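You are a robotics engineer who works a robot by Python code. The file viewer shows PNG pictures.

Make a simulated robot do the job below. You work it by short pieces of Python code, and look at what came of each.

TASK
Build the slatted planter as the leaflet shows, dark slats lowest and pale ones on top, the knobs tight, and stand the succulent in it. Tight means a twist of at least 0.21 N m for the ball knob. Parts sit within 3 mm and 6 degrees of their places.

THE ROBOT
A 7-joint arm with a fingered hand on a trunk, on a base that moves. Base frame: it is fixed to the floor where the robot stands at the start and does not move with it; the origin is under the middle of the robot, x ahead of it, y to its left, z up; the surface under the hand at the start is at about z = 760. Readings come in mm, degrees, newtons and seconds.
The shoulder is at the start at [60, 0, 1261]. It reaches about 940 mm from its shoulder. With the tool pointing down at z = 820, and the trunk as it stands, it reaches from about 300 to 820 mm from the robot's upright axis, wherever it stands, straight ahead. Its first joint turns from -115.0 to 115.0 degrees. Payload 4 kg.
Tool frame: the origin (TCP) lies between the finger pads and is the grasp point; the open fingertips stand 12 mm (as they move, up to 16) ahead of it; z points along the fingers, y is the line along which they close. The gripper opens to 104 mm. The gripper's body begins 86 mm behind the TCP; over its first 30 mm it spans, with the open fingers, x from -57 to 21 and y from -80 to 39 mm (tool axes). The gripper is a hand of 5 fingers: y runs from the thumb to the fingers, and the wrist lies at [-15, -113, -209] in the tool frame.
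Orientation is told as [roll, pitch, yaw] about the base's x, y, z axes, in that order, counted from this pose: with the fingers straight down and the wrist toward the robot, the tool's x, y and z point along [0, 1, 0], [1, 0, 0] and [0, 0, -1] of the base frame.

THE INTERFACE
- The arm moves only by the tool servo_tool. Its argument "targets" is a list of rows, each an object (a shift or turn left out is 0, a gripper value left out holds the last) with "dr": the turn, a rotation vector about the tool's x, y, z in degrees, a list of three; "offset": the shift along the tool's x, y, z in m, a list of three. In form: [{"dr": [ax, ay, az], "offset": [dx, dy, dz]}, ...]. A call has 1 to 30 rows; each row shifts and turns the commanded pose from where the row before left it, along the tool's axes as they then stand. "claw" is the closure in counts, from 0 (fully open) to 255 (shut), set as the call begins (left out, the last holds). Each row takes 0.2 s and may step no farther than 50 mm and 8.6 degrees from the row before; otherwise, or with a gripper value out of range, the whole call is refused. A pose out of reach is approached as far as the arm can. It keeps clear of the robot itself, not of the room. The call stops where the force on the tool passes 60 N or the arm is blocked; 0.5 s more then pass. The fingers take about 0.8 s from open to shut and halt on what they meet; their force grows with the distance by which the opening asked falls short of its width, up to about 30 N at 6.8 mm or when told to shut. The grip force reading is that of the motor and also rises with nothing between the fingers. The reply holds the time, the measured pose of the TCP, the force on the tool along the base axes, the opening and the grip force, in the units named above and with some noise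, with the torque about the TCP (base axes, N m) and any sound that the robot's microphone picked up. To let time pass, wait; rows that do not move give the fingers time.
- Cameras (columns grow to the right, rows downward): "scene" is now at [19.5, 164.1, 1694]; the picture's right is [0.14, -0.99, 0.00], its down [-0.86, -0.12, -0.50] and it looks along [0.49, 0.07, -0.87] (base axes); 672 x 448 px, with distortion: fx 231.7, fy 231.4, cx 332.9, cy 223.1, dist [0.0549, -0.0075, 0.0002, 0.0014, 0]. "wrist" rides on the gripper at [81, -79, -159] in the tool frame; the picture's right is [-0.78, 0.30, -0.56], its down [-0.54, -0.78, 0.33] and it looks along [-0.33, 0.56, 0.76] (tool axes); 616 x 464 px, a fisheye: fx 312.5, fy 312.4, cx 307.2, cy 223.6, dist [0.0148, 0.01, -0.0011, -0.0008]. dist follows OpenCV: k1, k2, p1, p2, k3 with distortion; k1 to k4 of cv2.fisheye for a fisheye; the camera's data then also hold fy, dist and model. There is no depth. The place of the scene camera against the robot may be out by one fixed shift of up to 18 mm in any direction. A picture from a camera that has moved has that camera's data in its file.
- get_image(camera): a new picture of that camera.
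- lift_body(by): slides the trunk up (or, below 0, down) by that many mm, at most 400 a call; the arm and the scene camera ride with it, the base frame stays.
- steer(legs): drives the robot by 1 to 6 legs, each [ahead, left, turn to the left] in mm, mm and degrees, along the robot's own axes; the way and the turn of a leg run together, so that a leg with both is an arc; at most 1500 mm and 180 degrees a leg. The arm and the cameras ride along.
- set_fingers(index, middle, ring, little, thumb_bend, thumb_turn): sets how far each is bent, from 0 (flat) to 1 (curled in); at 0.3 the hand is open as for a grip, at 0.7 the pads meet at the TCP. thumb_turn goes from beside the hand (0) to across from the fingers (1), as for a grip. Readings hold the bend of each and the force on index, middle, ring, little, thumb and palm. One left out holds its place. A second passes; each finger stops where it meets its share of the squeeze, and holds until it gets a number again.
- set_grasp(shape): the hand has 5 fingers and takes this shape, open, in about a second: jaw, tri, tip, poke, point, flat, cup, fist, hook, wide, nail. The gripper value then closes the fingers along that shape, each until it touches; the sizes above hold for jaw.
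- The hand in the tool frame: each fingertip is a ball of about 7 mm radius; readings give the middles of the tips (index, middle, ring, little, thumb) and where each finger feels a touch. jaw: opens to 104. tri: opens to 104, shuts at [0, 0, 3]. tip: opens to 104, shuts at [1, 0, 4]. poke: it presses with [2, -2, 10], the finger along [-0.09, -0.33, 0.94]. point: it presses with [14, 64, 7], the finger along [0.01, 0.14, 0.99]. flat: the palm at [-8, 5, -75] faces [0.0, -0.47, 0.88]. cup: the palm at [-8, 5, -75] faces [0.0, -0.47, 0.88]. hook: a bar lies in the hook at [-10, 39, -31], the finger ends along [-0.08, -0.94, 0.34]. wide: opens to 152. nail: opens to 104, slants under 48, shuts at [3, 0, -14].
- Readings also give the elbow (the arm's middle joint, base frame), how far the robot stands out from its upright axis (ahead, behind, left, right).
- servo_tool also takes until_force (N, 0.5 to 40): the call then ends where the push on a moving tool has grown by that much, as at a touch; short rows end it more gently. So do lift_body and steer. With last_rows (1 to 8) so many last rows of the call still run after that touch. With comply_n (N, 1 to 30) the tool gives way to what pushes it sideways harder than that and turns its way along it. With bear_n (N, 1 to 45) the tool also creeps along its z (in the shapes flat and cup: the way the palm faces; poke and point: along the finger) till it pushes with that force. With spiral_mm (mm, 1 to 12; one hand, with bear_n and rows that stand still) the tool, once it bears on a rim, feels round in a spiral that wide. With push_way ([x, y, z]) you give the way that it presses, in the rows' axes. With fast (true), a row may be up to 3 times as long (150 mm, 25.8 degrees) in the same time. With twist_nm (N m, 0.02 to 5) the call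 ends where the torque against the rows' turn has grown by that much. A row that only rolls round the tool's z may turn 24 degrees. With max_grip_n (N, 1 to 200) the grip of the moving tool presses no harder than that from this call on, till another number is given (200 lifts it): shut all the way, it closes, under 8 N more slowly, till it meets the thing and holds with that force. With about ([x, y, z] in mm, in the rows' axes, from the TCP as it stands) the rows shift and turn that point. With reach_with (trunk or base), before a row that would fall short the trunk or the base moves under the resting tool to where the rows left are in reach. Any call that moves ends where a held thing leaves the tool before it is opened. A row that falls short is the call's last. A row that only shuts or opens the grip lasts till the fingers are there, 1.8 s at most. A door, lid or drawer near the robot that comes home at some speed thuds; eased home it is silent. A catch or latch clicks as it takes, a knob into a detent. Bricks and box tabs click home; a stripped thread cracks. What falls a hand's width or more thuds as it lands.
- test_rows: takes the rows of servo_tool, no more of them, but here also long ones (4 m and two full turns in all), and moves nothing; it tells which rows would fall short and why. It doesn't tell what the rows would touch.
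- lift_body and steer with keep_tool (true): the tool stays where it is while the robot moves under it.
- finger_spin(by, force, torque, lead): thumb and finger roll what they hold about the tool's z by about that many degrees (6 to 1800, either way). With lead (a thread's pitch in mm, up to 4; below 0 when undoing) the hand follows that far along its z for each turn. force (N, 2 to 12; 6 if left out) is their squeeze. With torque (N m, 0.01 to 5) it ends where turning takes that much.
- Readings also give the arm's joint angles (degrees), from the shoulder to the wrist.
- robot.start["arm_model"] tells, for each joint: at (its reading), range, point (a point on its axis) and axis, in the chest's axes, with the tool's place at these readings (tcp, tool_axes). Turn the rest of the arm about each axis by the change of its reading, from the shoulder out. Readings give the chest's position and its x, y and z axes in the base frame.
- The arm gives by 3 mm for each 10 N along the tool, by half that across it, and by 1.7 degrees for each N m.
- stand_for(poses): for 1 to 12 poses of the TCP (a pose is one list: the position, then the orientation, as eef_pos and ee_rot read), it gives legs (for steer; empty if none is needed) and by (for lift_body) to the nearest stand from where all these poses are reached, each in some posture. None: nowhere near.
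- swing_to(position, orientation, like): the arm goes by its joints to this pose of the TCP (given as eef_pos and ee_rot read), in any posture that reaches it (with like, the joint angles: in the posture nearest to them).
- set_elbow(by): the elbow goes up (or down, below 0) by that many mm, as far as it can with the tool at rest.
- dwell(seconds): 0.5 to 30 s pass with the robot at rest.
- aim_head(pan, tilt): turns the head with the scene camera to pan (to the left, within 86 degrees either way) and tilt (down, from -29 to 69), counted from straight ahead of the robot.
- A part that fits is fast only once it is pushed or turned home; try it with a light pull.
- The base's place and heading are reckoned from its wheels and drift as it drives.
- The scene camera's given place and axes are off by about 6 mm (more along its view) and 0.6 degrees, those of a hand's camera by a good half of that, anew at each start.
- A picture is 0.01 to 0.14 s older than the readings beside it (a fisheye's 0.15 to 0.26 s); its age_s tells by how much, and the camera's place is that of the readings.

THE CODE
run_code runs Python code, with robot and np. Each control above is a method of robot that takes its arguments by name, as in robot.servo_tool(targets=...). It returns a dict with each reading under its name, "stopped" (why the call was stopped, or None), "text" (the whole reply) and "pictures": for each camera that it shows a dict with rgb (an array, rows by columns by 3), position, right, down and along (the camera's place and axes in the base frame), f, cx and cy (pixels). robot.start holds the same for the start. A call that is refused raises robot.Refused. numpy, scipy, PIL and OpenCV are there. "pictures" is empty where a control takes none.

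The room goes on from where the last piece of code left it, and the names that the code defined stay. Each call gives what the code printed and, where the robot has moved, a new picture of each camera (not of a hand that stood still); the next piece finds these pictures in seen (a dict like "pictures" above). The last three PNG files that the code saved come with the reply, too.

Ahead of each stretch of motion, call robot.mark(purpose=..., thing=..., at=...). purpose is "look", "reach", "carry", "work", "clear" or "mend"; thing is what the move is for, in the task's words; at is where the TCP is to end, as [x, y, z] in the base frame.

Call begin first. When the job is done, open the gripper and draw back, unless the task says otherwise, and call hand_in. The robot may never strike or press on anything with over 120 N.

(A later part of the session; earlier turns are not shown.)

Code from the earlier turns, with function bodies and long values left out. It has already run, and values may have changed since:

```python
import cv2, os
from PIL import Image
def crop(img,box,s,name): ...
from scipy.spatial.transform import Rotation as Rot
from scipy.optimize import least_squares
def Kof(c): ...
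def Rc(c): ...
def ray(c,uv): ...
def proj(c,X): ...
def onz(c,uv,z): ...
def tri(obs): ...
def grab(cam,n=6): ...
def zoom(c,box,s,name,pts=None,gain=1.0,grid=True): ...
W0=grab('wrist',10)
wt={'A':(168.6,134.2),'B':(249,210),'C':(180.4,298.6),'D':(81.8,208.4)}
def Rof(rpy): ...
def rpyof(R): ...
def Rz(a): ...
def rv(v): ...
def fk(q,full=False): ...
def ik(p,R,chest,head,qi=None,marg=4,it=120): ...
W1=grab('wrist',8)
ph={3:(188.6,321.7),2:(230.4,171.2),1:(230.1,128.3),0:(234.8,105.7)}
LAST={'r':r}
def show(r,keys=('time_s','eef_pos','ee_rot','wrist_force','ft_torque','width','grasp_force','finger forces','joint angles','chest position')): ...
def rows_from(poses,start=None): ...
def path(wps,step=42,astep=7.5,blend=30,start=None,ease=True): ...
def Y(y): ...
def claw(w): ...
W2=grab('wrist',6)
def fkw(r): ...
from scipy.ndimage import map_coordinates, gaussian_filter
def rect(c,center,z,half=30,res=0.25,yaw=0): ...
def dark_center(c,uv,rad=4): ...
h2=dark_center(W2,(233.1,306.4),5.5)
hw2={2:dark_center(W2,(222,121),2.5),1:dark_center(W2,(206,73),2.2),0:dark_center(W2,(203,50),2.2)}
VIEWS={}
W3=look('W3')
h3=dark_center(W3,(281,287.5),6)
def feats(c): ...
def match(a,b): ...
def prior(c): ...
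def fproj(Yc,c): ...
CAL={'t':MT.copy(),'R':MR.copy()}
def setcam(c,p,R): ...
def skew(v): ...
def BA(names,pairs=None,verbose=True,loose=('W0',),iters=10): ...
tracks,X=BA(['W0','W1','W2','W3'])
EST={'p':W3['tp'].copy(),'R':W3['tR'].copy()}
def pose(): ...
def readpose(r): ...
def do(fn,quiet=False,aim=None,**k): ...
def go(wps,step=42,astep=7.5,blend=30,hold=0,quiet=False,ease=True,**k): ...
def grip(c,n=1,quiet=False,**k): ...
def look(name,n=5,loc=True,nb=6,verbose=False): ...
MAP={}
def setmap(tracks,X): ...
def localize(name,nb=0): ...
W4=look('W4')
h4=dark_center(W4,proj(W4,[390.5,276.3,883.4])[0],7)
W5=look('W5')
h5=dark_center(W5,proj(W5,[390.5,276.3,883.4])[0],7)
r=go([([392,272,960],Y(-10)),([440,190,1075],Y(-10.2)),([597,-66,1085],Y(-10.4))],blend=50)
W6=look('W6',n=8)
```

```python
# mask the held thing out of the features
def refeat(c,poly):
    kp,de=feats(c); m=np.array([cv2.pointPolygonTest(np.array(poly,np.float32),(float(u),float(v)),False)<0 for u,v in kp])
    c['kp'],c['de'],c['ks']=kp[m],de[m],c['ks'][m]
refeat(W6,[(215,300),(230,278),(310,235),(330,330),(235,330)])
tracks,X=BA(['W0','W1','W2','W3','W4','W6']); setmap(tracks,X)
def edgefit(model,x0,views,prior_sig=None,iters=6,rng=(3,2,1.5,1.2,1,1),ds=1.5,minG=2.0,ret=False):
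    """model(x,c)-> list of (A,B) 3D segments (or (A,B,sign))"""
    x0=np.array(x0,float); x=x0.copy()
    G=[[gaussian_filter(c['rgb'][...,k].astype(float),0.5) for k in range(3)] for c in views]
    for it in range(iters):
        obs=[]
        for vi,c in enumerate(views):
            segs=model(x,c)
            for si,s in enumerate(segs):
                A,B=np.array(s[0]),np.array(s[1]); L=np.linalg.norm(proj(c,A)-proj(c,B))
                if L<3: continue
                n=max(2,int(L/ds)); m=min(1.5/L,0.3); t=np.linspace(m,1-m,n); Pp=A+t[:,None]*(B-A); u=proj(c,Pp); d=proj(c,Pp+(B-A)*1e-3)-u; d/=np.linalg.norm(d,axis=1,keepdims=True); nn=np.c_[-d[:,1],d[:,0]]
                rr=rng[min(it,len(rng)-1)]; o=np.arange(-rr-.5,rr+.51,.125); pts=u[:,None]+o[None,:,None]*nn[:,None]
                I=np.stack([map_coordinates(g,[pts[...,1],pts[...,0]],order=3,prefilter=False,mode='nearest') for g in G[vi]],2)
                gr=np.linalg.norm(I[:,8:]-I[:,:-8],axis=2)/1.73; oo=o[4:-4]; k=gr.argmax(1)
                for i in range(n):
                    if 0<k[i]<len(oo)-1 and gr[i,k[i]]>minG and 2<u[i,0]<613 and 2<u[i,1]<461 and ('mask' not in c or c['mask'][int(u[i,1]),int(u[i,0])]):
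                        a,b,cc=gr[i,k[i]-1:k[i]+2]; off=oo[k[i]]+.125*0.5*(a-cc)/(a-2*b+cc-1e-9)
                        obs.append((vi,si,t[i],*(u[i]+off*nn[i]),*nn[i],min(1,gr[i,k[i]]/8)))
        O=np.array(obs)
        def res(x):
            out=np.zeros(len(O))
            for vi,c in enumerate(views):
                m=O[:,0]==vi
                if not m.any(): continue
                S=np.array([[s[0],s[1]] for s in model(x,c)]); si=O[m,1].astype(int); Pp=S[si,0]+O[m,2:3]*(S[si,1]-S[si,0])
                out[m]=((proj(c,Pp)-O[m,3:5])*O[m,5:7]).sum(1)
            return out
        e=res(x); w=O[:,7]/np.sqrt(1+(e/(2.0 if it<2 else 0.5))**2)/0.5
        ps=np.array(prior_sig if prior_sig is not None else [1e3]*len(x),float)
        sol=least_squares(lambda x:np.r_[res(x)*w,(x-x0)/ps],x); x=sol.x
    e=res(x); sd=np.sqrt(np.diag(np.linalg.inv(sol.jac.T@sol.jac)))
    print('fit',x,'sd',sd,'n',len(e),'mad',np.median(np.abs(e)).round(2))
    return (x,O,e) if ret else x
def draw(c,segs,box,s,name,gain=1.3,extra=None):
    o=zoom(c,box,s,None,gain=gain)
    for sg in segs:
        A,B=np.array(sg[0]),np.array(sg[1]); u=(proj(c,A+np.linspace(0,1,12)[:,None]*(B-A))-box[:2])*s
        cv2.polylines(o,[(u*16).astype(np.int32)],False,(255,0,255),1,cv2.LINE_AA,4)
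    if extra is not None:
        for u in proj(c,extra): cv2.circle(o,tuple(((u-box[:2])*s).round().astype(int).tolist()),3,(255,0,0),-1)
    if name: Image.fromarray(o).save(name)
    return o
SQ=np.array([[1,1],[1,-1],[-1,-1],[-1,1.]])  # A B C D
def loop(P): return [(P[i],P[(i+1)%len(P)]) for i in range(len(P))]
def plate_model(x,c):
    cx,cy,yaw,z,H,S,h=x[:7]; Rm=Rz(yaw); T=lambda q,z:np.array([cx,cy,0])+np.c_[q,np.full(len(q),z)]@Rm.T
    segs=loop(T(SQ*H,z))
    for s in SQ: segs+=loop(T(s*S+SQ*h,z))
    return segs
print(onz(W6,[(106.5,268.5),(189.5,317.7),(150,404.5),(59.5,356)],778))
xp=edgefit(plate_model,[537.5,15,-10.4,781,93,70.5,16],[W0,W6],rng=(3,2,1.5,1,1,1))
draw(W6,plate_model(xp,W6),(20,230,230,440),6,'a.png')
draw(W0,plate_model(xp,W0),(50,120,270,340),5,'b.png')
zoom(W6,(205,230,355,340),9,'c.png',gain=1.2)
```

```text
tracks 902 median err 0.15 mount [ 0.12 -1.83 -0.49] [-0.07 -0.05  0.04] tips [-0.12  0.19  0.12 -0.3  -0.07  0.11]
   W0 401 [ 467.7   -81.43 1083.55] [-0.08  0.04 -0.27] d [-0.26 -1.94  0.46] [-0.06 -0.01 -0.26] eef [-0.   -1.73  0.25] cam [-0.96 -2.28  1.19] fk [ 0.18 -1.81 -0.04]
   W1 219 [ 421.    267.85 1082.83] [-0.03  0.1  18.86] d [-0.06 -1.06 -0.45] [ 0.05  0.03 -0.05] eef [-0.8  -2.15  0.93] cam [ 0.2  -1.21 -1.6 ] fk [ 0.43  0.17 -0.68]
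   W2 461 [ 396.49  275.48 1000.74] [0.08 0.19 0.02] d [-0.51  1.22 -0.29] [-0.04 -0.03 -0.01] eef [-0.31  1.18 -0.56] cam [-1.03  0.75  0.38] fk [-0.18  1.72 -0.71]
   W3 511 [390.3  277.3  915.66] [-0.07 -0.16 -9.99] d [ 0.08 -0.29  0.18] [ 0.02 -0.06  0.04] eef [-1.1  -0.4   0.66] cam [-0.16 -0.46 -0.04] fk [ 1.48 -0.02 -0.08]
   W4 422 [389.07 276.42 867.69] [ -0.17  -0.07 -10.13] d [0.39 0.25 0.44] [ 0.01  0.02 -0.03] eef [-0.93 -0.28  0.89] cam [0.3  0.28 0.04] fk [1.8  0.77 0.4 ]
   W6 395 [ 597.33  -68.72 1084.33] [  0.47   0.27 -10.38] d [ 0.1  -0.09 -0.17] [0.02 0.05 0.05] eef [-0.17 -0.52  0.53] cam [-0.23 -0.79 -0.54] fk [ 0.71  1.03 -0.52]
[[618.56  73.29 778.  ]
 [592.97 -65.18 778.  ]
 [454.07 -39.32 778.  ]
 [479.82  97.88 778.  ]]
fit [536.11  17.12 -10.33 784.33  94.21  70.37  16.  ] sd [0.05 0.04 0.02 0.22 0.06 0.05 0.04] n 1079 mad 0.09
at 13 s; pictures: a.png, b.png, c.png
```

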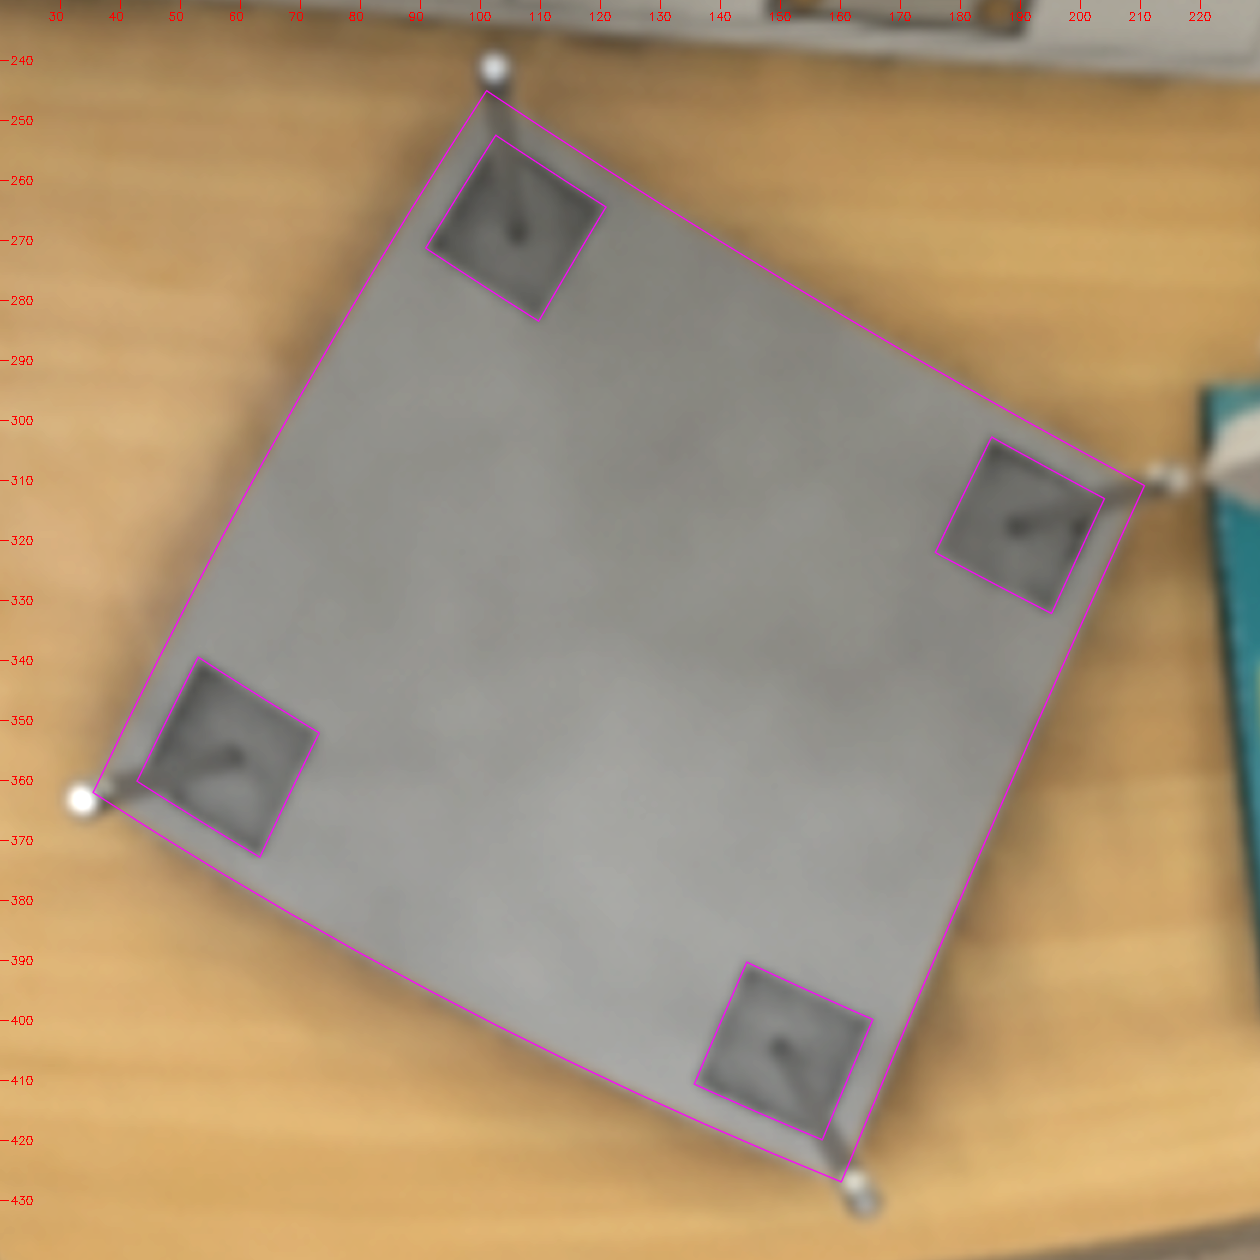

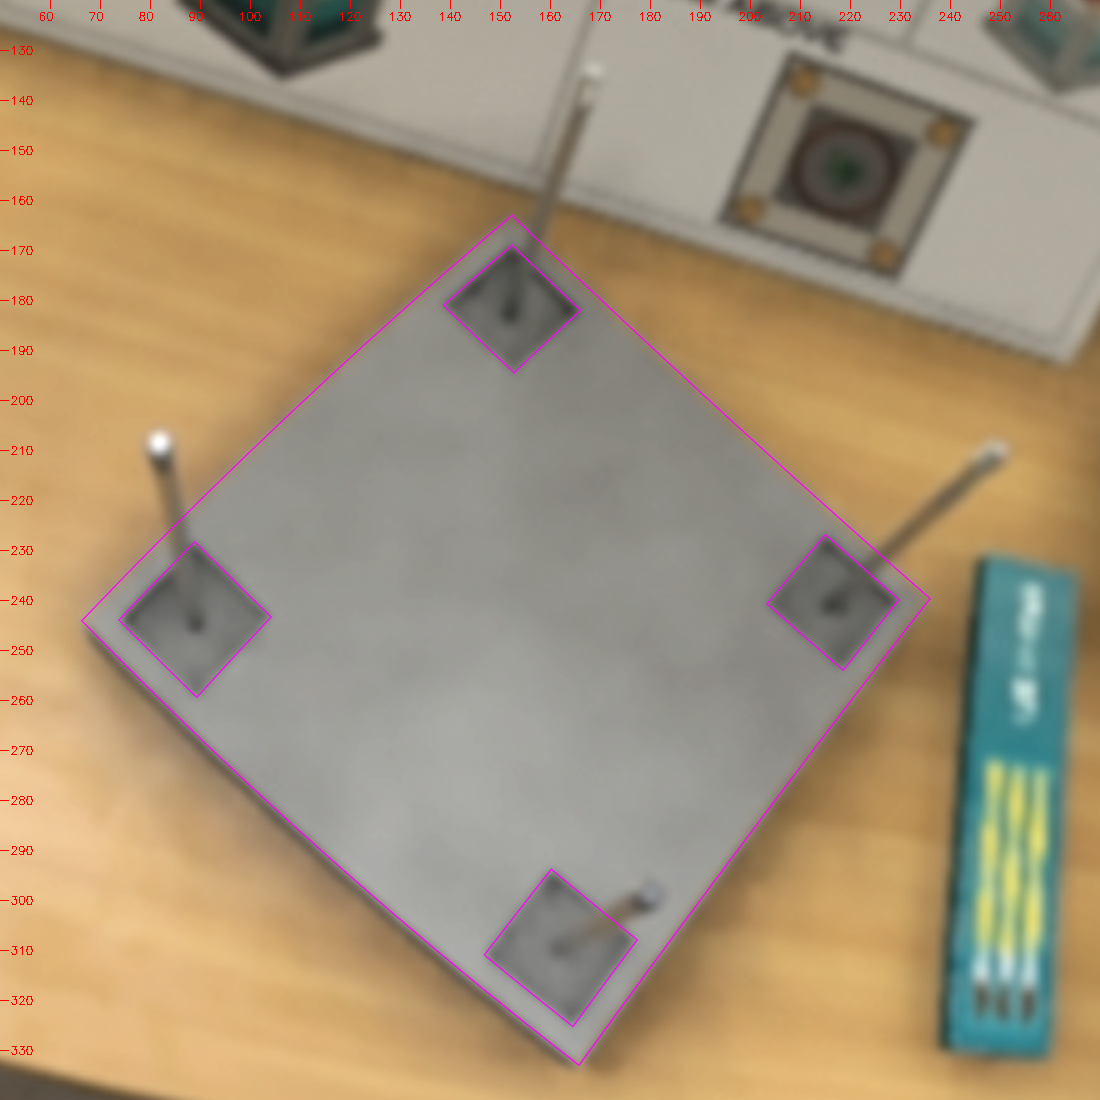

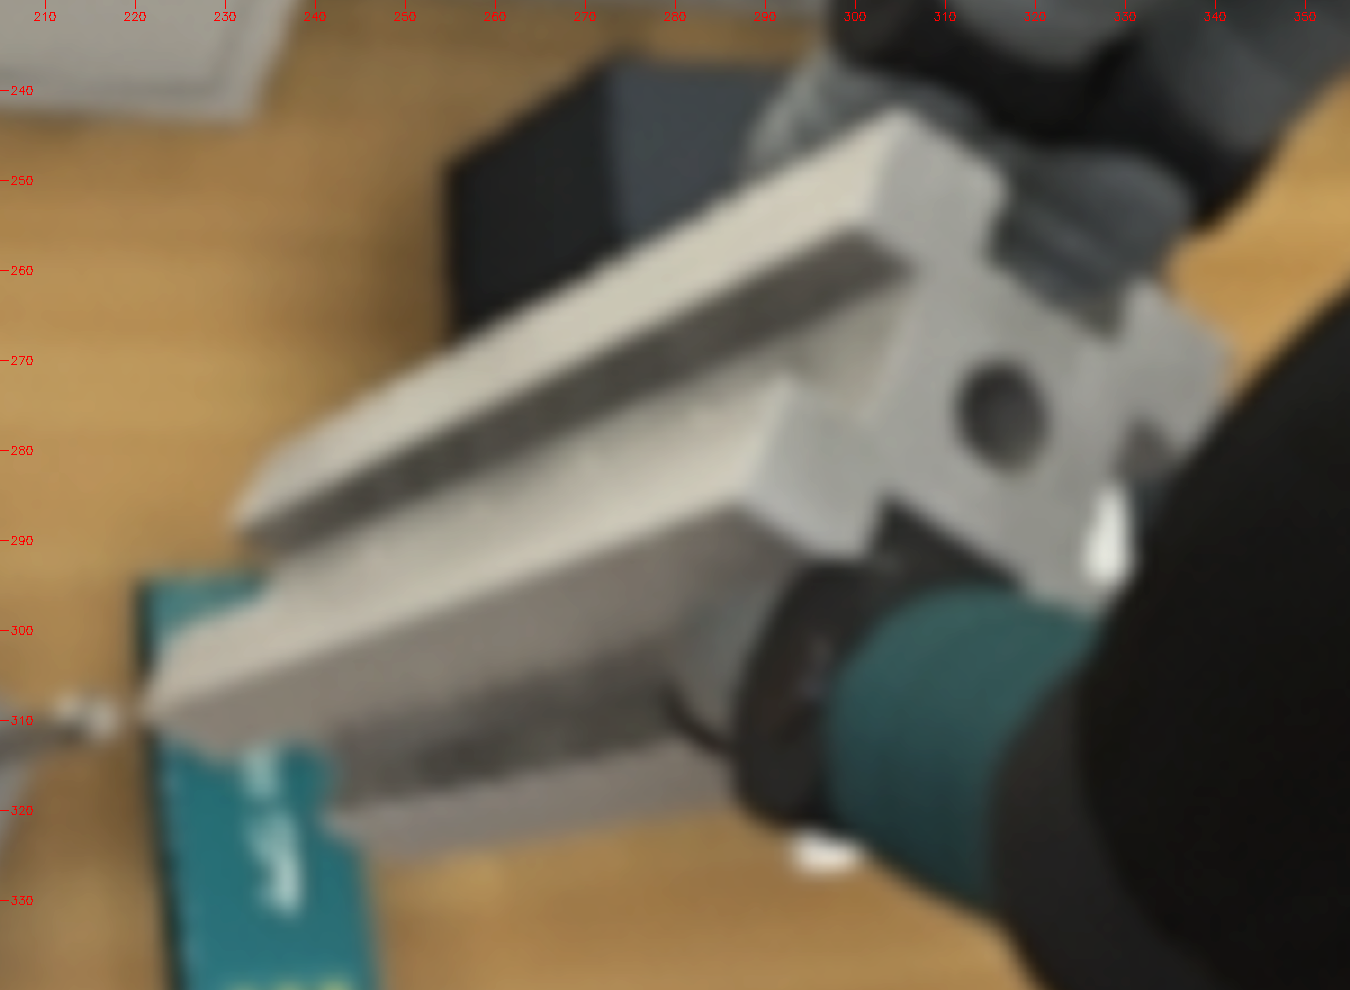

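```python
def edgefit(model,x0,views,prior_sig=None,iters=6,rng=(3,2,1.5,1.2,1,1),ds=1.5,minG=2.0,vis=None,quiet=False,masks=None):
    x0=np.array(x0,float); x=x0.copy()
    G=[[gaussian_filter(c['rgb'][...,k].astype(float),0.4) for k in range(3)] for c in views]
    for it in range(iters):
        obs=[]
        for vi,c in enumerate(views):
            segs=model(x,c); mk=None if masks is None else masks[vi]
            for si,s in enumerate(segs):
                A,B=np.array(s[0]),np.array(s[1]); L=np.linalg.norm(proj(c,A)-proj(c,B))
                if L<3: continue
                n=max(2,int(L/ds)); m=min(1.8/L,0.35); t=np.linspace(m,1-m,n); Pp=A+t[:,None]*(B-A); u=proj(c,Pp); d=proj(c,Pp+(B-A)*1e-3)-u; d/=np.linalg.norm(d,axis=1,keepdims=True); nn=np.c_[-d[:,1],d[:,0]]
                ok=np.ones(n,bool) if vis is None else vis(x,c,Pp)
                if not ok.any(): continue
                rr=rng[min(it,len(rng)-1)]; o=np.arange(-rr-.5,rr+.51,.125); pts=u[:,None]+o[None,:,None]*nn[:,None]
                I=np.stack([map_coordinates(g,[pts[...,1],pts[...,0]],order=3,prefilter=False,mode='nearest') for g in G[vi]],2)
                gr=np.linalg.norm(I[:,8:]-I[:,:-8],axis=2)/1.73; oo=o[4:-4]; k=gr.argmax(1)
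                for i in range(n):
                    if ok[i] and 0<k[i]<len(oo)-1 and gr[i,k[i]]>minG and 2<u[i,0]<613 and 2<u[i,1]<461 and (mk is None or mk[int(u[i,1]),int(u[i,0])]):
                        a,b,cc=gr[i,k[i]-1:k[i]+2]; off=oo[k[i]]+.125*0.5*(a-cc)/(a-2*b+cc-1e-9)
                        obs.append((vi,si,t[i],*(u[i]+off*nn[i]),*nn[i],min(1,gr[i,k[i]]/8)))
        O=np.array(obs)
        def res(x):
            out=np.zeros(len(O))
            for vi,c in enumerate(views):
                m=O[:,0]==vi
                if not m.any(): continue
                S=np.array([[s[0],s[1]] for s in model(x,c)]); si=O[m,1].astype(int); Pp=S[si,0]+O[m,2:3]*(S[si,1]-S[si,0])
                out[m]=((proj(c,Pp)-O[m,3:5])*O[m,5:7]).sum(1)
            return out
        e=res(x); w=O[:,7]/np.sqrt(1+(e/(2.0 if it<2 else 0.4))**2)/0.5
        ps=np.array(prior_sig if prior_sig is not None else [1e3]*len(x),float)
        sol=least_squares(lambda d:np.r_[res(x+d)*w,(x+d-x0)/ps],np.zeros(len(x)),diff_step=None); x=x+sol.x
    e=res(x); sd=np.sqrt(np.diag(np.linalg.inv(sol.jac.T@sol.jac)))
    if not quiet: print('fit',x,'sd',sd,'n',len(e),'mad',np.median(np.abs(e)).round(2))
    LAST['O']=O;LAST['e']=e
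    return x
def draw(c,segs,box,s,name,gain=1.3,extra=None,vis=None):
    o=zoom(c,box,s,None,gain=gain)
    for sg in segs:
        A,B=np.array(sg[0]),np.array(sg[1]); Pp=A+np.linspace(0,1,25)[:,None]*(B-A); u=(proj(c,Pp)-box[:2])*s
        ok=np.ones(25,bool) if vis is None else vis(Pp)
        for i in range(24):
            if ok[i] and ok[i+1] and np.abs(u[i]).max()<5000: cv2.line(o,tuple((u[i]*16).astype(int).tolist()),tuple((u[i+1]*16).astype(int).tolist()),(255,0,255),1,cv2.LINE_AA,4)
    if extra is not None:
        for u in proj(c,extra): cv2.circle(o,tuple(((u-box[:2])*s).round().astype(int).tolist()),3,(255,0,0),-1)
    if name: Image.fromarray(o).save(name)
    return o
def profile(a,sw,sd):
    q=np.array([[a,a],[a,sw],[a-sd,sw],[a-sd,-sw],[a,-sw]]); out=[]
    for k in range(4): out+=list(q); q=np.c_[q[:,1],-q[:,0]]
    return np.array(out)
# x: top centre(3), rotvec deg(3) applied to yaw frame, L, a, sw, sd
def postR(x): return rv([x[3],x[4],0])@Rz(x[5])
def post_model(x,c):
    L,a,sw,sd=x[6:10]; pr=profile(a,sw,sd); R=postR(x)
    top=x[:3]+np.c_[pr,np.zeros(20)]@R.T; bot=top-L*R[:,2]
    return loop(top)+loop(bot)+list(zip(top,bot))
def post_vis(x,c,Pp):
    L,a,sw,sd=x[6:10]; R=postR(x); q=(Pp-x[:3])@R; cq=(c['position']-x[:3])@R; d=cq-q; d/=np.linalg.norm(d,axis=1,keepdims=True)
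    s=q[:,None]+d[:,None]*np.r_[np.arange(1.5,20,.75),np.arange(20,130,2)][None,:,None]; ax,ay=np.abs(s[...,0]),np.abs(s[...,1]); m=0.08
    ins=(ax<a-m)&(ay<a-m)&(s[...,2]<-m)&(s[...,2]>-L+m)&~((ax>a-sd-m)&(ay<sw+m))&~((ay>a-sd-m)&(ax<sw+m))
    return ~ins.any(1)
def polymask(*polys):
    m=np.ones((464,616),np.uint8)
    for p in polys: cv2.fillPoly(m,[np.array(p,np.int32)],0)
    return m
m3=polymask([(0,0),(243,0),(249,464),(0,464)]); m2=polymask([(0,0),(200,0),(190,464),(0,464)])
x3=edgefit(post_model,[390.4,276.3,883.3,0,0,-10,118,15,5.6,6],[W1,W2,W3],prior_sig=[9,9,9,.05,.05,9,9,9,9,9],vis=post_vis,masks=[None,m2,m3])
x2=edgefit(post_model,[*tri([(W1,dark_center(W1,ph[2],2.5)),(W2,hw2[2])])[0],0,0,36.5,118,15,5.6,6],[W1,W2,W3],prior_sig=[9,9,9,.05,.05,9,9,9,9,9],vis=post_vis,masks=[polymask([(190,198),(203,205),(114,363),(102,357)]),polymask([(198,157),(216,162),(182,395),(140,370)]),polymask([(217,90),(241,93),(260,440),(160,390),(160,200)])])
mh=polymask([(278,300),(290,290),(303,292),(330,296),(324,283),(345,268),(400,200),(616,200),(616,464),(280,464)])
p,R=W6['tp'],W6['tR']; top=onz(W6,dark_center(W6,(316.3,276.2),7),p[2]+16.2)[0]
xh=edgefit(post_model,[*top,0.4,0.2,-10.4,*x3[6:]],[W6],prior_sig=[9,9,3,9,9,9,3,.03,.2,.2],vis=post_vis,masks=[mh])
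draw(W6,post_model(xh,W6),(205,230,355,340),9,'a.png',vis=lambda P:post_vis(xh,W6,P))
draw(W3,post_model(x2,W3),(165,35,255,150),9,'b.png',vis=lambda P:post_vis(x2,W3,P))
for k,uv in {'A':(102.4,241.2),'B':(216.2,309.8),'C':(164,430),'D':(33.6,363.2)}.items():
    print(k,tri([(W0,wt[k]),(W6,uv)]), xp[:2]+Rz(xp[2])[:2,:2]@SQ['ABCD'.index(k)]*xp[5])
```

```text
fit [390.39 276.15 882.75  -0.01  -0.03 -10.08 112.68  15.07   5.58   5.99] sd [0.07 0.09 0.23 0.04 0.04 0.14 1.55 0.03 0.04 0.06] n 627 mad 0.15
fit [570.71 384.82 883.54   0.01  -0.02  34.96 113.68  14.92   5.47   5.83] sd [0.27 0.05 0.26 0.04 0.05 0.17 0.4  0.04 0.05 0.08] n 863 mad 0.16
fit [ 594.19  -66.89 1100.82   -0.16    0.76  -12.82  116.46   15.06    5.57    6.  ] sd [0.2  0.28 0.45 0.15 0.12 0.13 0.95 0.03 0.05 0.05] n 456 mad 0.12
A (array([617.59,  73.54, 917.14]), [[0.1, 0.1], [-0.2, -0.0]]) [617.97  73.73]
B (array([592.42, -64.32, 915.39]), [[0.5, 0.1], [-0.6, -0.1]]) [592.72 -64.74]
C (array([454.63, -39.64, 915.71]), [[-0.2, -0.1], [0.2, 0.0]]) [454.26 -39.48]
D (array([479.47,  98.84, 916.31]), [[0.0, 0.0], [-0.0, -0.0]]) [479.51  98.98]
at 13 s; pictures: a.png, b.png
```

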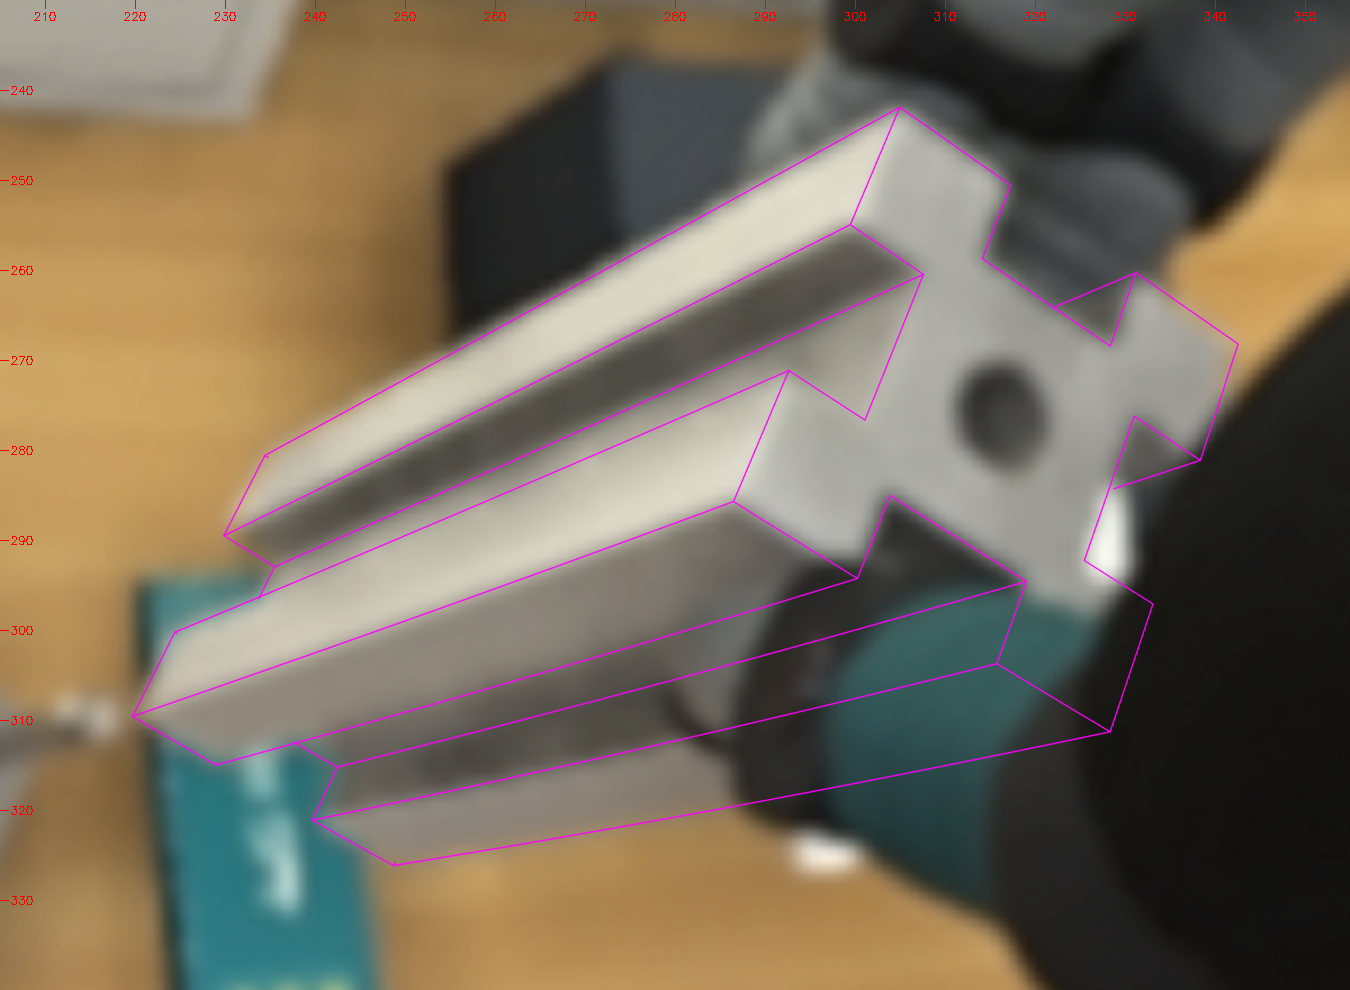

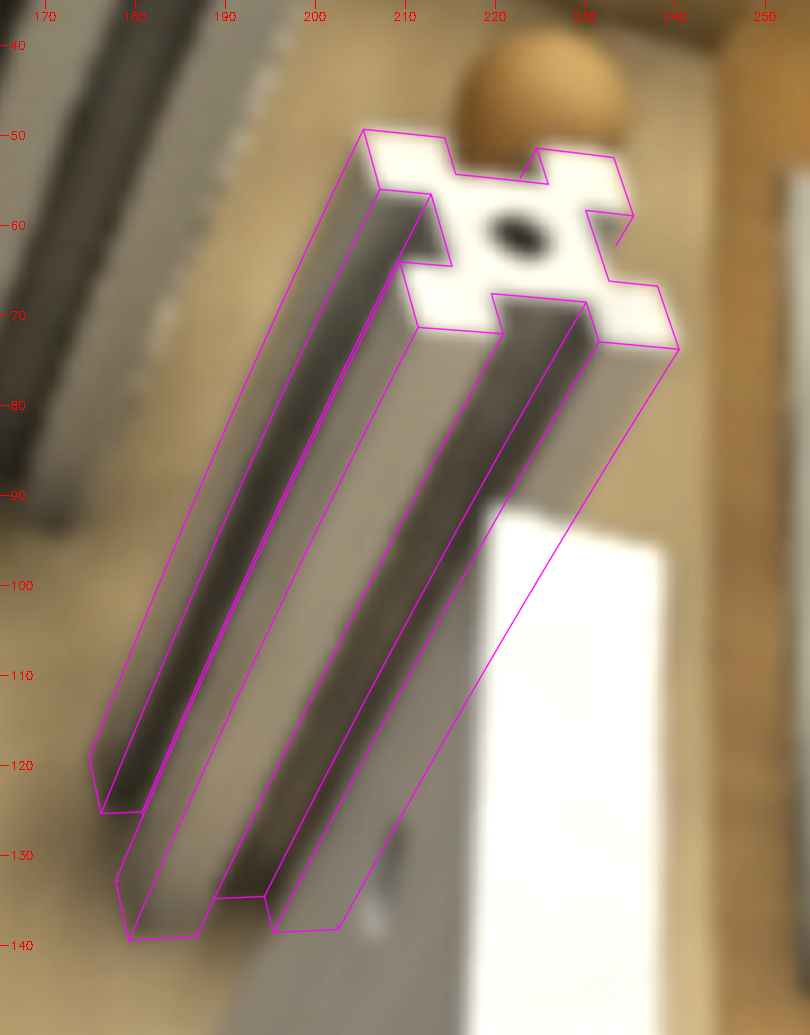

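```python
PL={'c':xp[:2].copy(),'yaw':xp[2],'z':xp[3],'S':xp[5]}
def rod(k): return PL['c']+Rz(PL['yaw'])[:2,:2]@SQ['ABCD'.index(k)]*PL['S']
PD=[114.3,15.03,5.55,5.95]
HELD={}
def fit_held_post(c,guess=None,name='a.png',zs=1.0):
    p,R=c['tp'],c['tR']
    if guess is None: tt,Rt=HELD['top'],HELD['R']
    else: tt,Rt=guess
    Rw=R@Rt; yaw=np.degrees(np.arctan2(Rw[1,0],Rw[0,0])); tl=np.degrees(Rot.from_matrix(Rw@Rz(yaw).T).as_rotvec())
    x=edgefit(post_model,[*(p+R@tt),tl[0],tl[1],yaw,*PD],[c],prior_sig=[9,9,zs,9,9,9,.3,.03,.05,.05],vis=post_vis,masks=[mh],iters=7,rng=(4,3,2,1.5,1.2,1,1))
    Rw=postR(x); bot=x[:3]-x[6]*Rw[:,2]
    HELD.update(top=R.T@(x[:3]-p),R=R.T@Rw,b=R.T@(bot-p)); print('bottom',bot,'in tool: top',HELD['top'],'bottom',HELD['b'])
    if name: draw(c,post_model(x,c),(170,230,355,370),7,name,vis=lambda P:post_vis(x,c,P),extra=[[*rod(k),z] for k in 'ABCD' for z in (916,900,880,860,840,820,800,780)])
    return x,bot
def tool_for(B,Rw):
    R=Rw@HELD['R'].T; return (np.array(B,float)-R@HELD['b'],R)
p,R=W6['tp'],W6['tR']
xh,bot=fit_held_post(W6,(R.T@(xh[:3]-p),R.T@postR(xh)),name=None)
EST['p'],EST['R']=W6['tp'].copy(),W6['tR'].copy()
r=go([tool_for([*rod('B'),924],Rz(PL['yaw']))],step=30)
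W7=look('W7',n=8)
xh,bot=fit_held_post(W7); print(rod('B'))
xp7=edgefit(plate_model,xp,[W7],prior_sig=[9,9,9,9,.01,.01,.1],rng=(2,1.5,1,1),iters=4,masks=[polymask([(205,230),(616,200),(616,464),(205,340)])])
```

```text
fit [ 594.12  -66.76 1101.02    0.09    0.95  -12.81  114.45   15.02    5.54    5.96] sd [0.18 0.25 0.41 0.09 0.08 0.13 0.29 0.03 0.03 0.04] n 455 mad 0.13
bottom [592.23 -66.59 986.58] in tool: top [  1.48  -3.59 -16.66] bottom [ 0.37 -4.93 97.78]
stopped: None | time_s 15.8 | eef_pos [597.9, -66.2, 1021.1] | ee_rot [0.6, -1.1, -8.0] | wrist_force [0.0, -0.1, -1.2] | ft_torque [-0.02, 0.01, 0.03] | width 16.6 | grasp_force 29.7 | finger forces [14.9, 13.3, 0.0, 0.0, 31.8, 0.0] | joint angles [75.5, 63.9, 44.4, 77.6, -56.3, 19.9, 12.3] | chest position [-46.9, 190.0, 1262.1]
   + ['touch: [[8.8, 12.3, 3.7], [-8.5, 12.4, 3.1], -, -, [1.0, -12.7, 1.3]]', "joints allow a turn about the tool's z of: [130.0, -80.0]"]
W7 n 273 inl 228 tcp [ 597.93  -67.13 1021.2 ] [ 0.51 -1.14 -8.06] corr [ 0.13 -0.73 -0.41 -0.03 -0.04  0.03]
fit [ 594.06  -65.59 1037.83   -0.24   -0.56  -10.05  114.31   15.03    5.58    5.95] sd [0.21 0.25 0.42 0.09 0.08 0.13 0.29 0.03 0.03 0.04] n 455 mad 0.15
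bottom [595.19 -66.06 923.52] in tool: top [  1.13  -3.72 -16.7 ] bottom [-0.2  -4.82 97.6 ]
[592.72 -64.74]
fit [536.02  17.14 -10.35 784.44  94.21  70.37  15.96] sd [0.04 0.04 0.03 0.14 0.01 0.01 0.04] n 593 mad 0.08
at 16 s; pictures: scene, wrist, a.png
```

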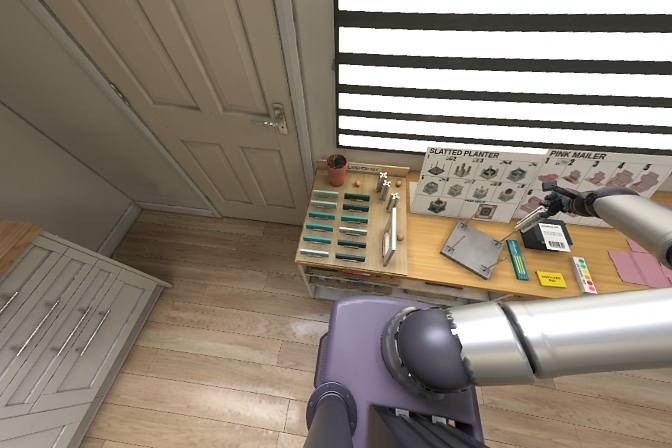

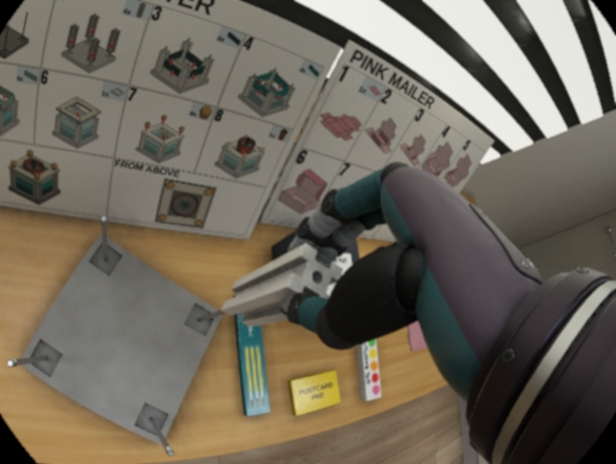

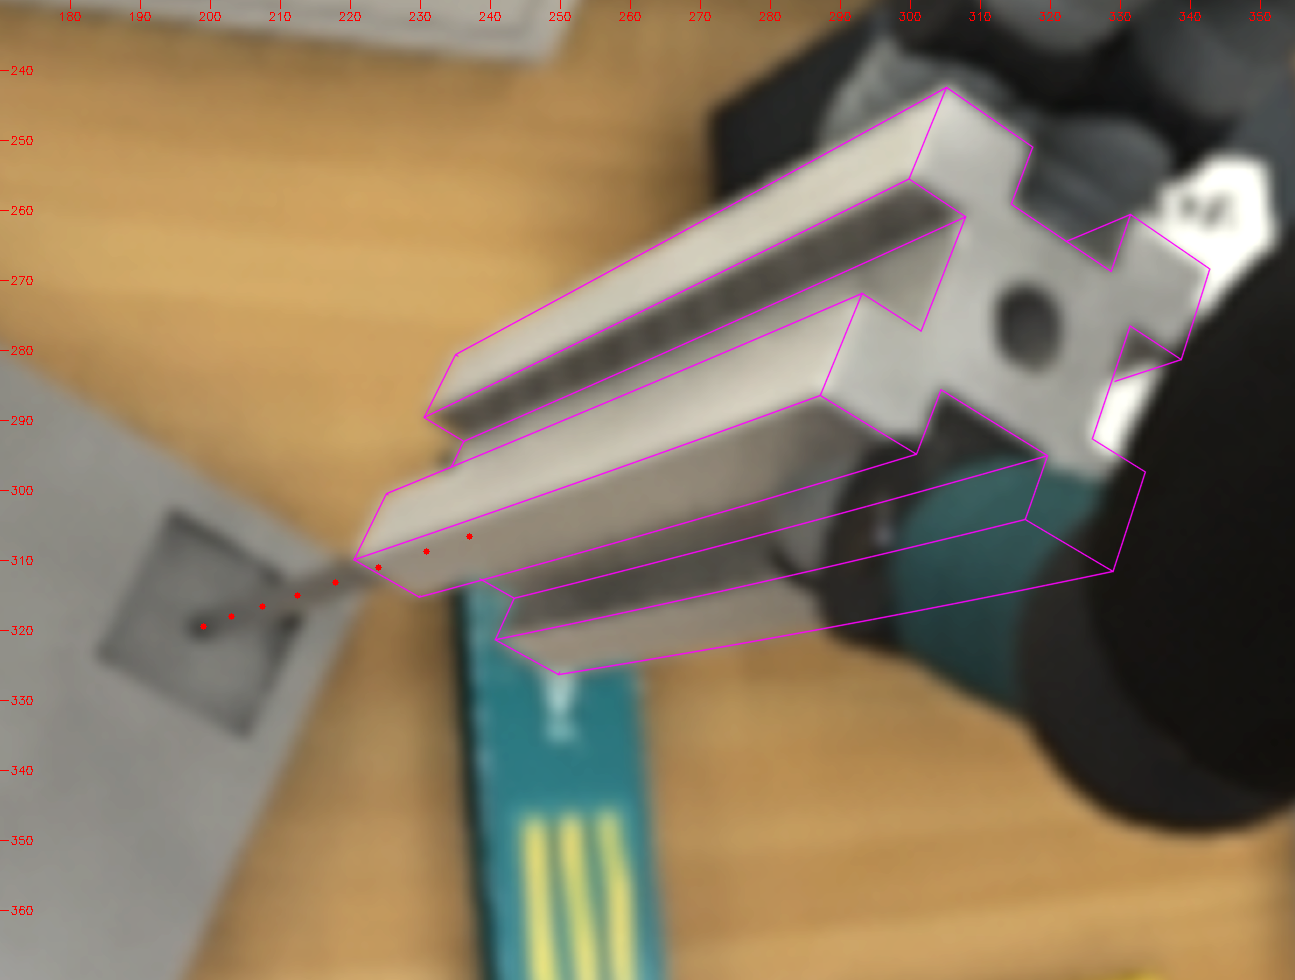

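```python
r=go([tool_for([*rod('B'),919],Rz(PL['yaw']))],hold=1)
W8=look('W8',n=6)
xh,bot=fit_held_post(W8); print(rod('B'))
```

```text
stopped: None | time_s 16.5 | eef_pos [596.7, -63.2, 1016.7] | ee_rot [0.8, -0.3, -8.0] | wrist_force [1.0, 0.2, -0.4] | ft_torque [0.01, 0.03, -0.02] | width 16.6 | grasp_force 29.9 | finger forces [14.9, 13.4, 0.0, 0.1, 31.7, 0.0] | joint angles [75.4, 64.3, 44.4, 77.5, -56.1, 20.5, 12.1] | chest position [-46.8, 190.0, 1262.1]
   + ['touch: [[9.2, 11.7, 3.8], [-9.2, 11.6, 2.9], -, -, [1.3, -12.7, 2.2]]', "joints allow a turn about the tool's z of: [130.0, -80.0]"]
W8 n 264 inl 212 tcp [ 596.08  -65.73 1017.44] [ 0.65 -0.39 -8.03] corr [ 0.05 -1.4   0.04 -0.04 -0.09 -0.  ]
fit [ 592.47  -64.36 1033.99    0.09    0.23  -10.06  114.32   15.02    5.58    5.95] sd [0.21 0.25 0.42 0.09 0.08 0.13 0.29 0.03 0.03 0.04] n 442 mad 0.13
bottom [592.01 -64.18 919.66] in tool: top [  1.05  -3.66 -16.56] bottom [-0.14 -4.92 97.75]
[592.72 -64.74]
at 16 s; pictures: scene, wrist, a.png
```

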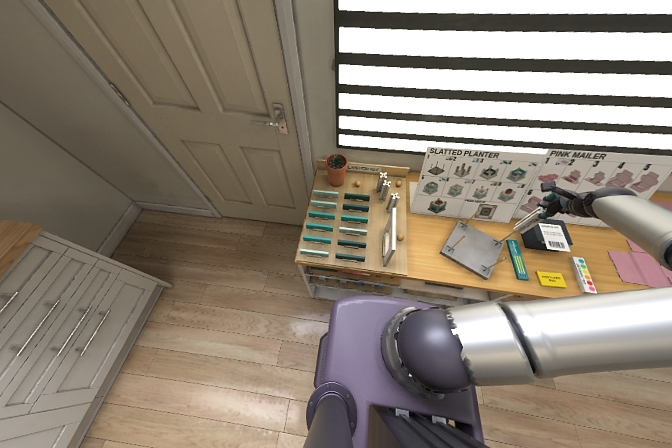

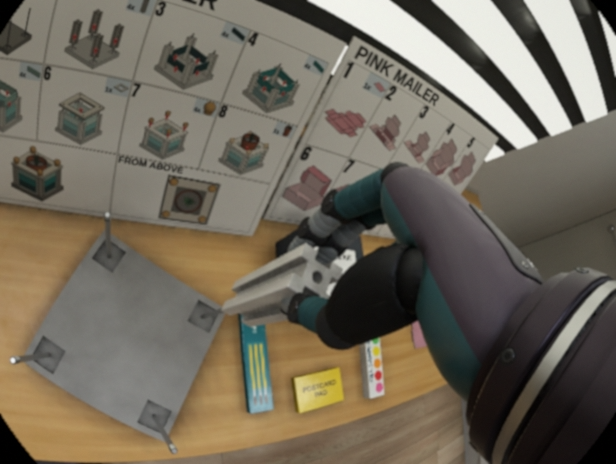

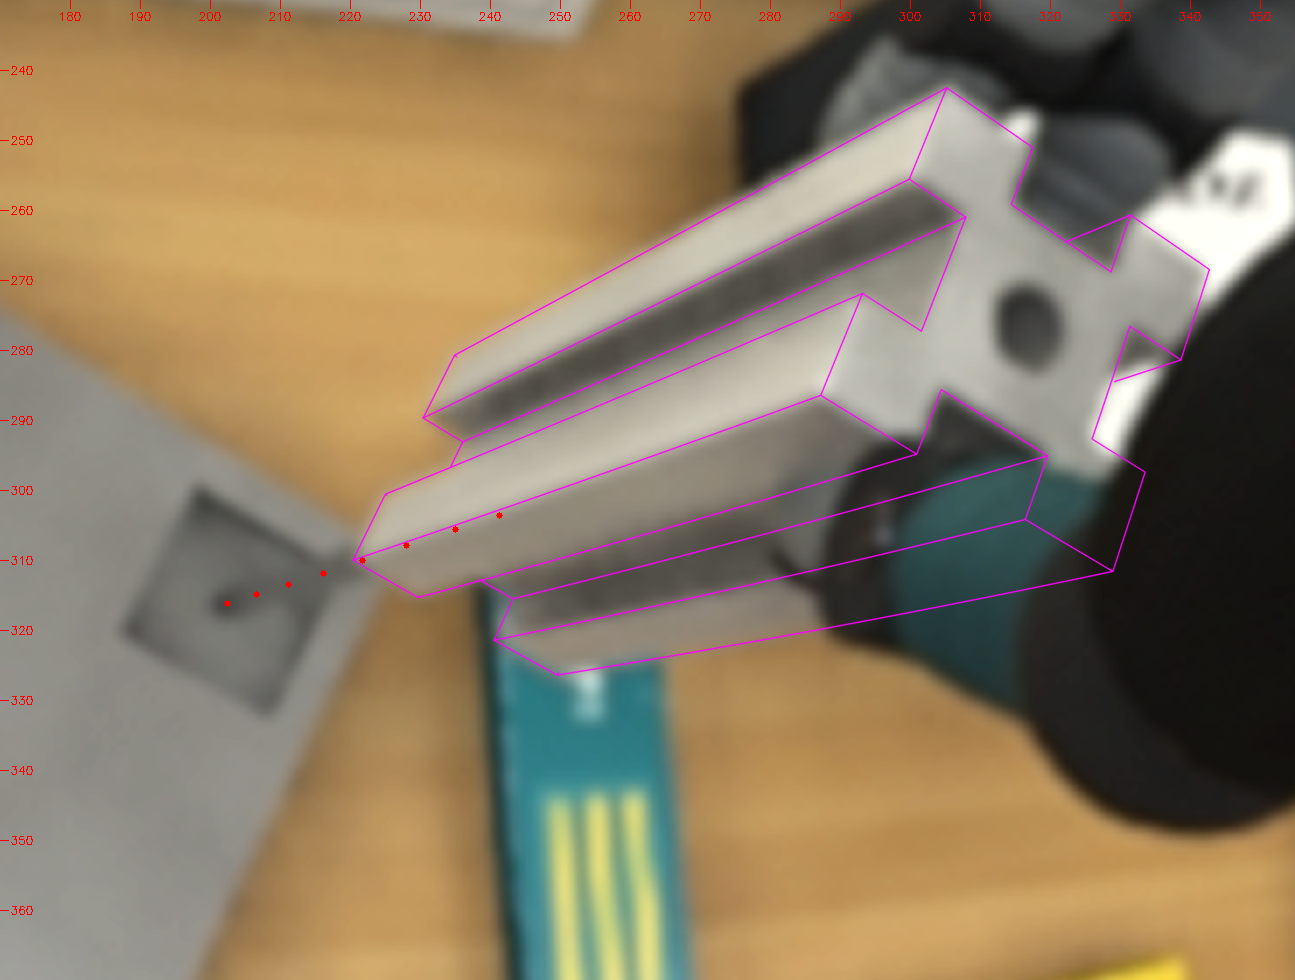

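```python
p,R=pose(); d=np.r_[rod('B')-bot[:2],0]
r=go([(p+d+[0,0,-2],R),(p+d+[0,0,-25],R)],step=4,blend=1,ease=False,until_force=4)
W9=look('W9',n=4)
xh,bot=fit_held_post(W9); print(rod('B'))
```

```text
stopped: None | time_s 18.4 | eef_pos [595.6, -65.6, 990.5] | ee_rot [0.8, -0.3, -8.0] | wrist_force [0.3, 0.4, -1.4] | ft_torque [0.01, -0.05, 0.0] | width 16.6 | grasp_force 30.3 | finger forces [14.7, 14.2, 0.0, 0.0, 32.2, 0.1] | joint angles [74.0, 66.5, 41.8, 76.7, -56.9, 17.8, 12.8] | chest position [-46.7, 190.0, 1262.1]
   + ['touch: [[9.3, 12.3, 4.5], [-9.0, 11.9, 3.2], -, -, [0.2, -13.3, 1.8]]', "joints allow a turn about the tool's z of: [130.0, -80.0]"]
W9 n 242 inl 180 tcp [596.51 -66.61 991.52] [ 0.72 -0.38 -8.07] corr [ 0.43 -1.01  0.25 -0.02 -0.01  0.05]
fit [ 592.87  -65.67 1007.91    0.22    0.28   -9.13  114.3    15.03    5.58    5.94] sd [0.2  0.25 0.41 0.09 0.08 0.12 0.29 0.03 0.03 0.04] n 453 mad 0.12
bottom [592.32 -65.22 893.61] in tool: top [  0.63  -3.62 -16.4 ] bottom [-0.45 -4.99 97.88]
[592.72 -64.74]
at 18 s; pictures: scene, wrist, a.png
```

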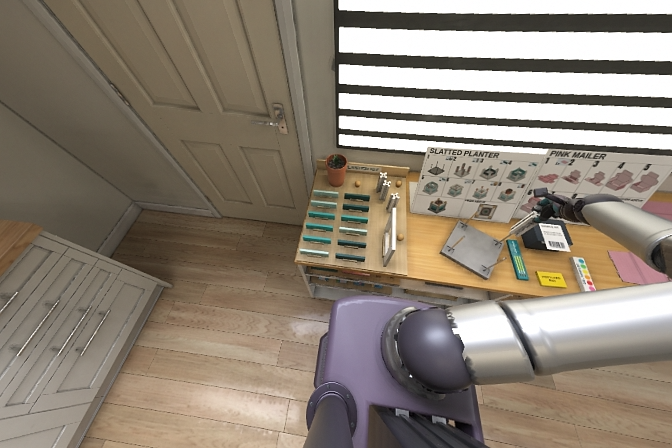

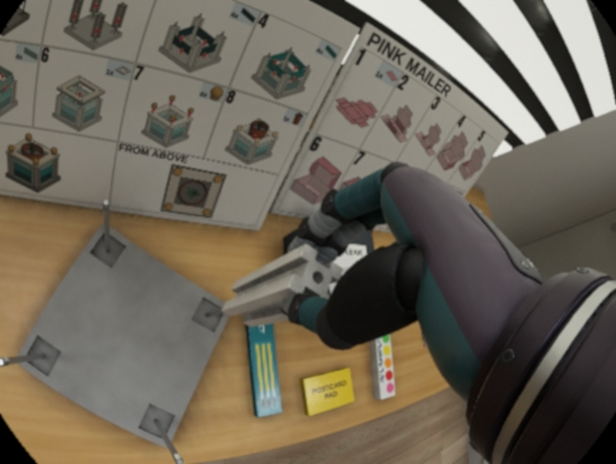

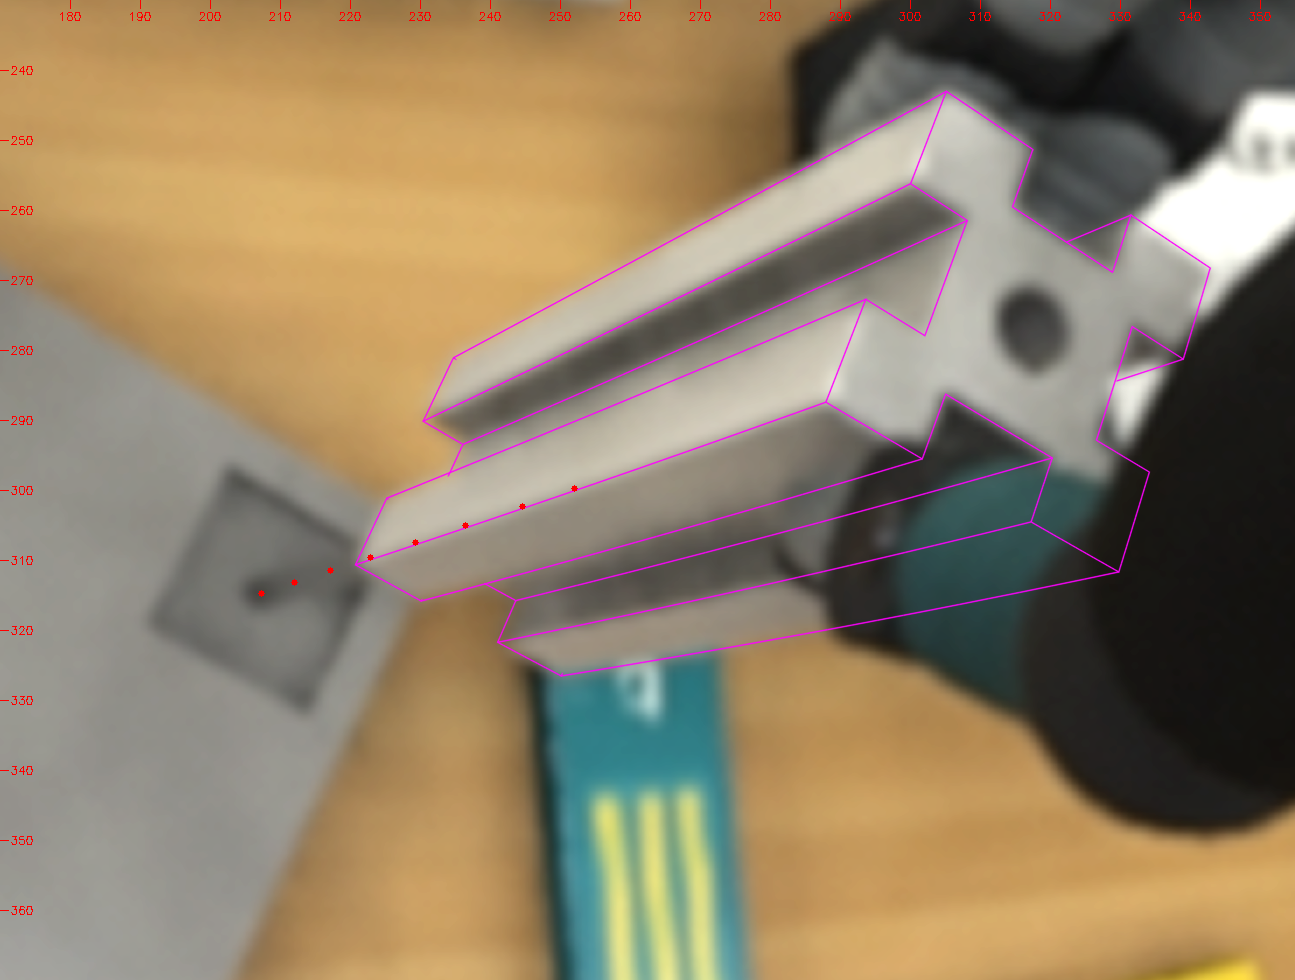

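```python
r=go([tool_for([*rod('B'),860],Rz(PL['yaw'])),tool_for([*rod('B'),774],Rz(PL['yaw']))],step=10,ease=False,until_force=7)
W10=look('W10',n=4)
xh,bot=fit_held_post(W10); print(rod('B'))
```

```text
stopped: stopped in row 12: the force on the tool changed by as much as was asked; the commanded pose now lies on the row's line, as far along as the tool got | time_s 24.1 | eef_pos [598.4, -63.4, 874.9] | ee_rot [0.4, -0.4, -9.5] | wrist_force [-0.7, 0.4, 2.0] | ft_torque [0.0, 0.01, -0.03] | width 16.6 | grasp_force 29.9 | finger forces [14.9, 14.1, 0.0, 0.0, 33.5, 0.1] | joint angles [65.9, 77.2, 28.8, 70.1, -62.1, 6.3, 22.1] | chest position [-46.3, 191.4, 1263.0]
   + ['touch: [[8.4, 11.3, 3.8], [-9.4, 11.3, 3.8], -, -, [-0.2, -13.2, 1.8]]', "joints allow a turn about the tool's z of: [120.0, -70.0]", "stopped in row 12: the force on the tool changed by as much as was asked; the commanded pose now lies on the row's line, as far along as the tool got"]
W10 n 114 inl 53 tcp [597.33 -66.15 875.54] [ 0.35 -0.34 -9.53] corr [-0.51 -1.65 -0.73 -0.01 -0.04  0.01]
fit [593.83 -65.36 892.06   0.02   0.41  -9.77 114.48  15.02   5.58   5.92] sd [0.21 0.26 0.43 0.11 0.09 0.14 0.29 0.03 0.03 0.04] n 442 mad 0.14
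bottom [593.   -65.33 777.59] in tool: top [  0.3   -3.49 -16.54] bottom [-0.5  -4.99 97.92]
[592.72 -64.74]
at 24 s; pictures: scene, wrist, a.png
```

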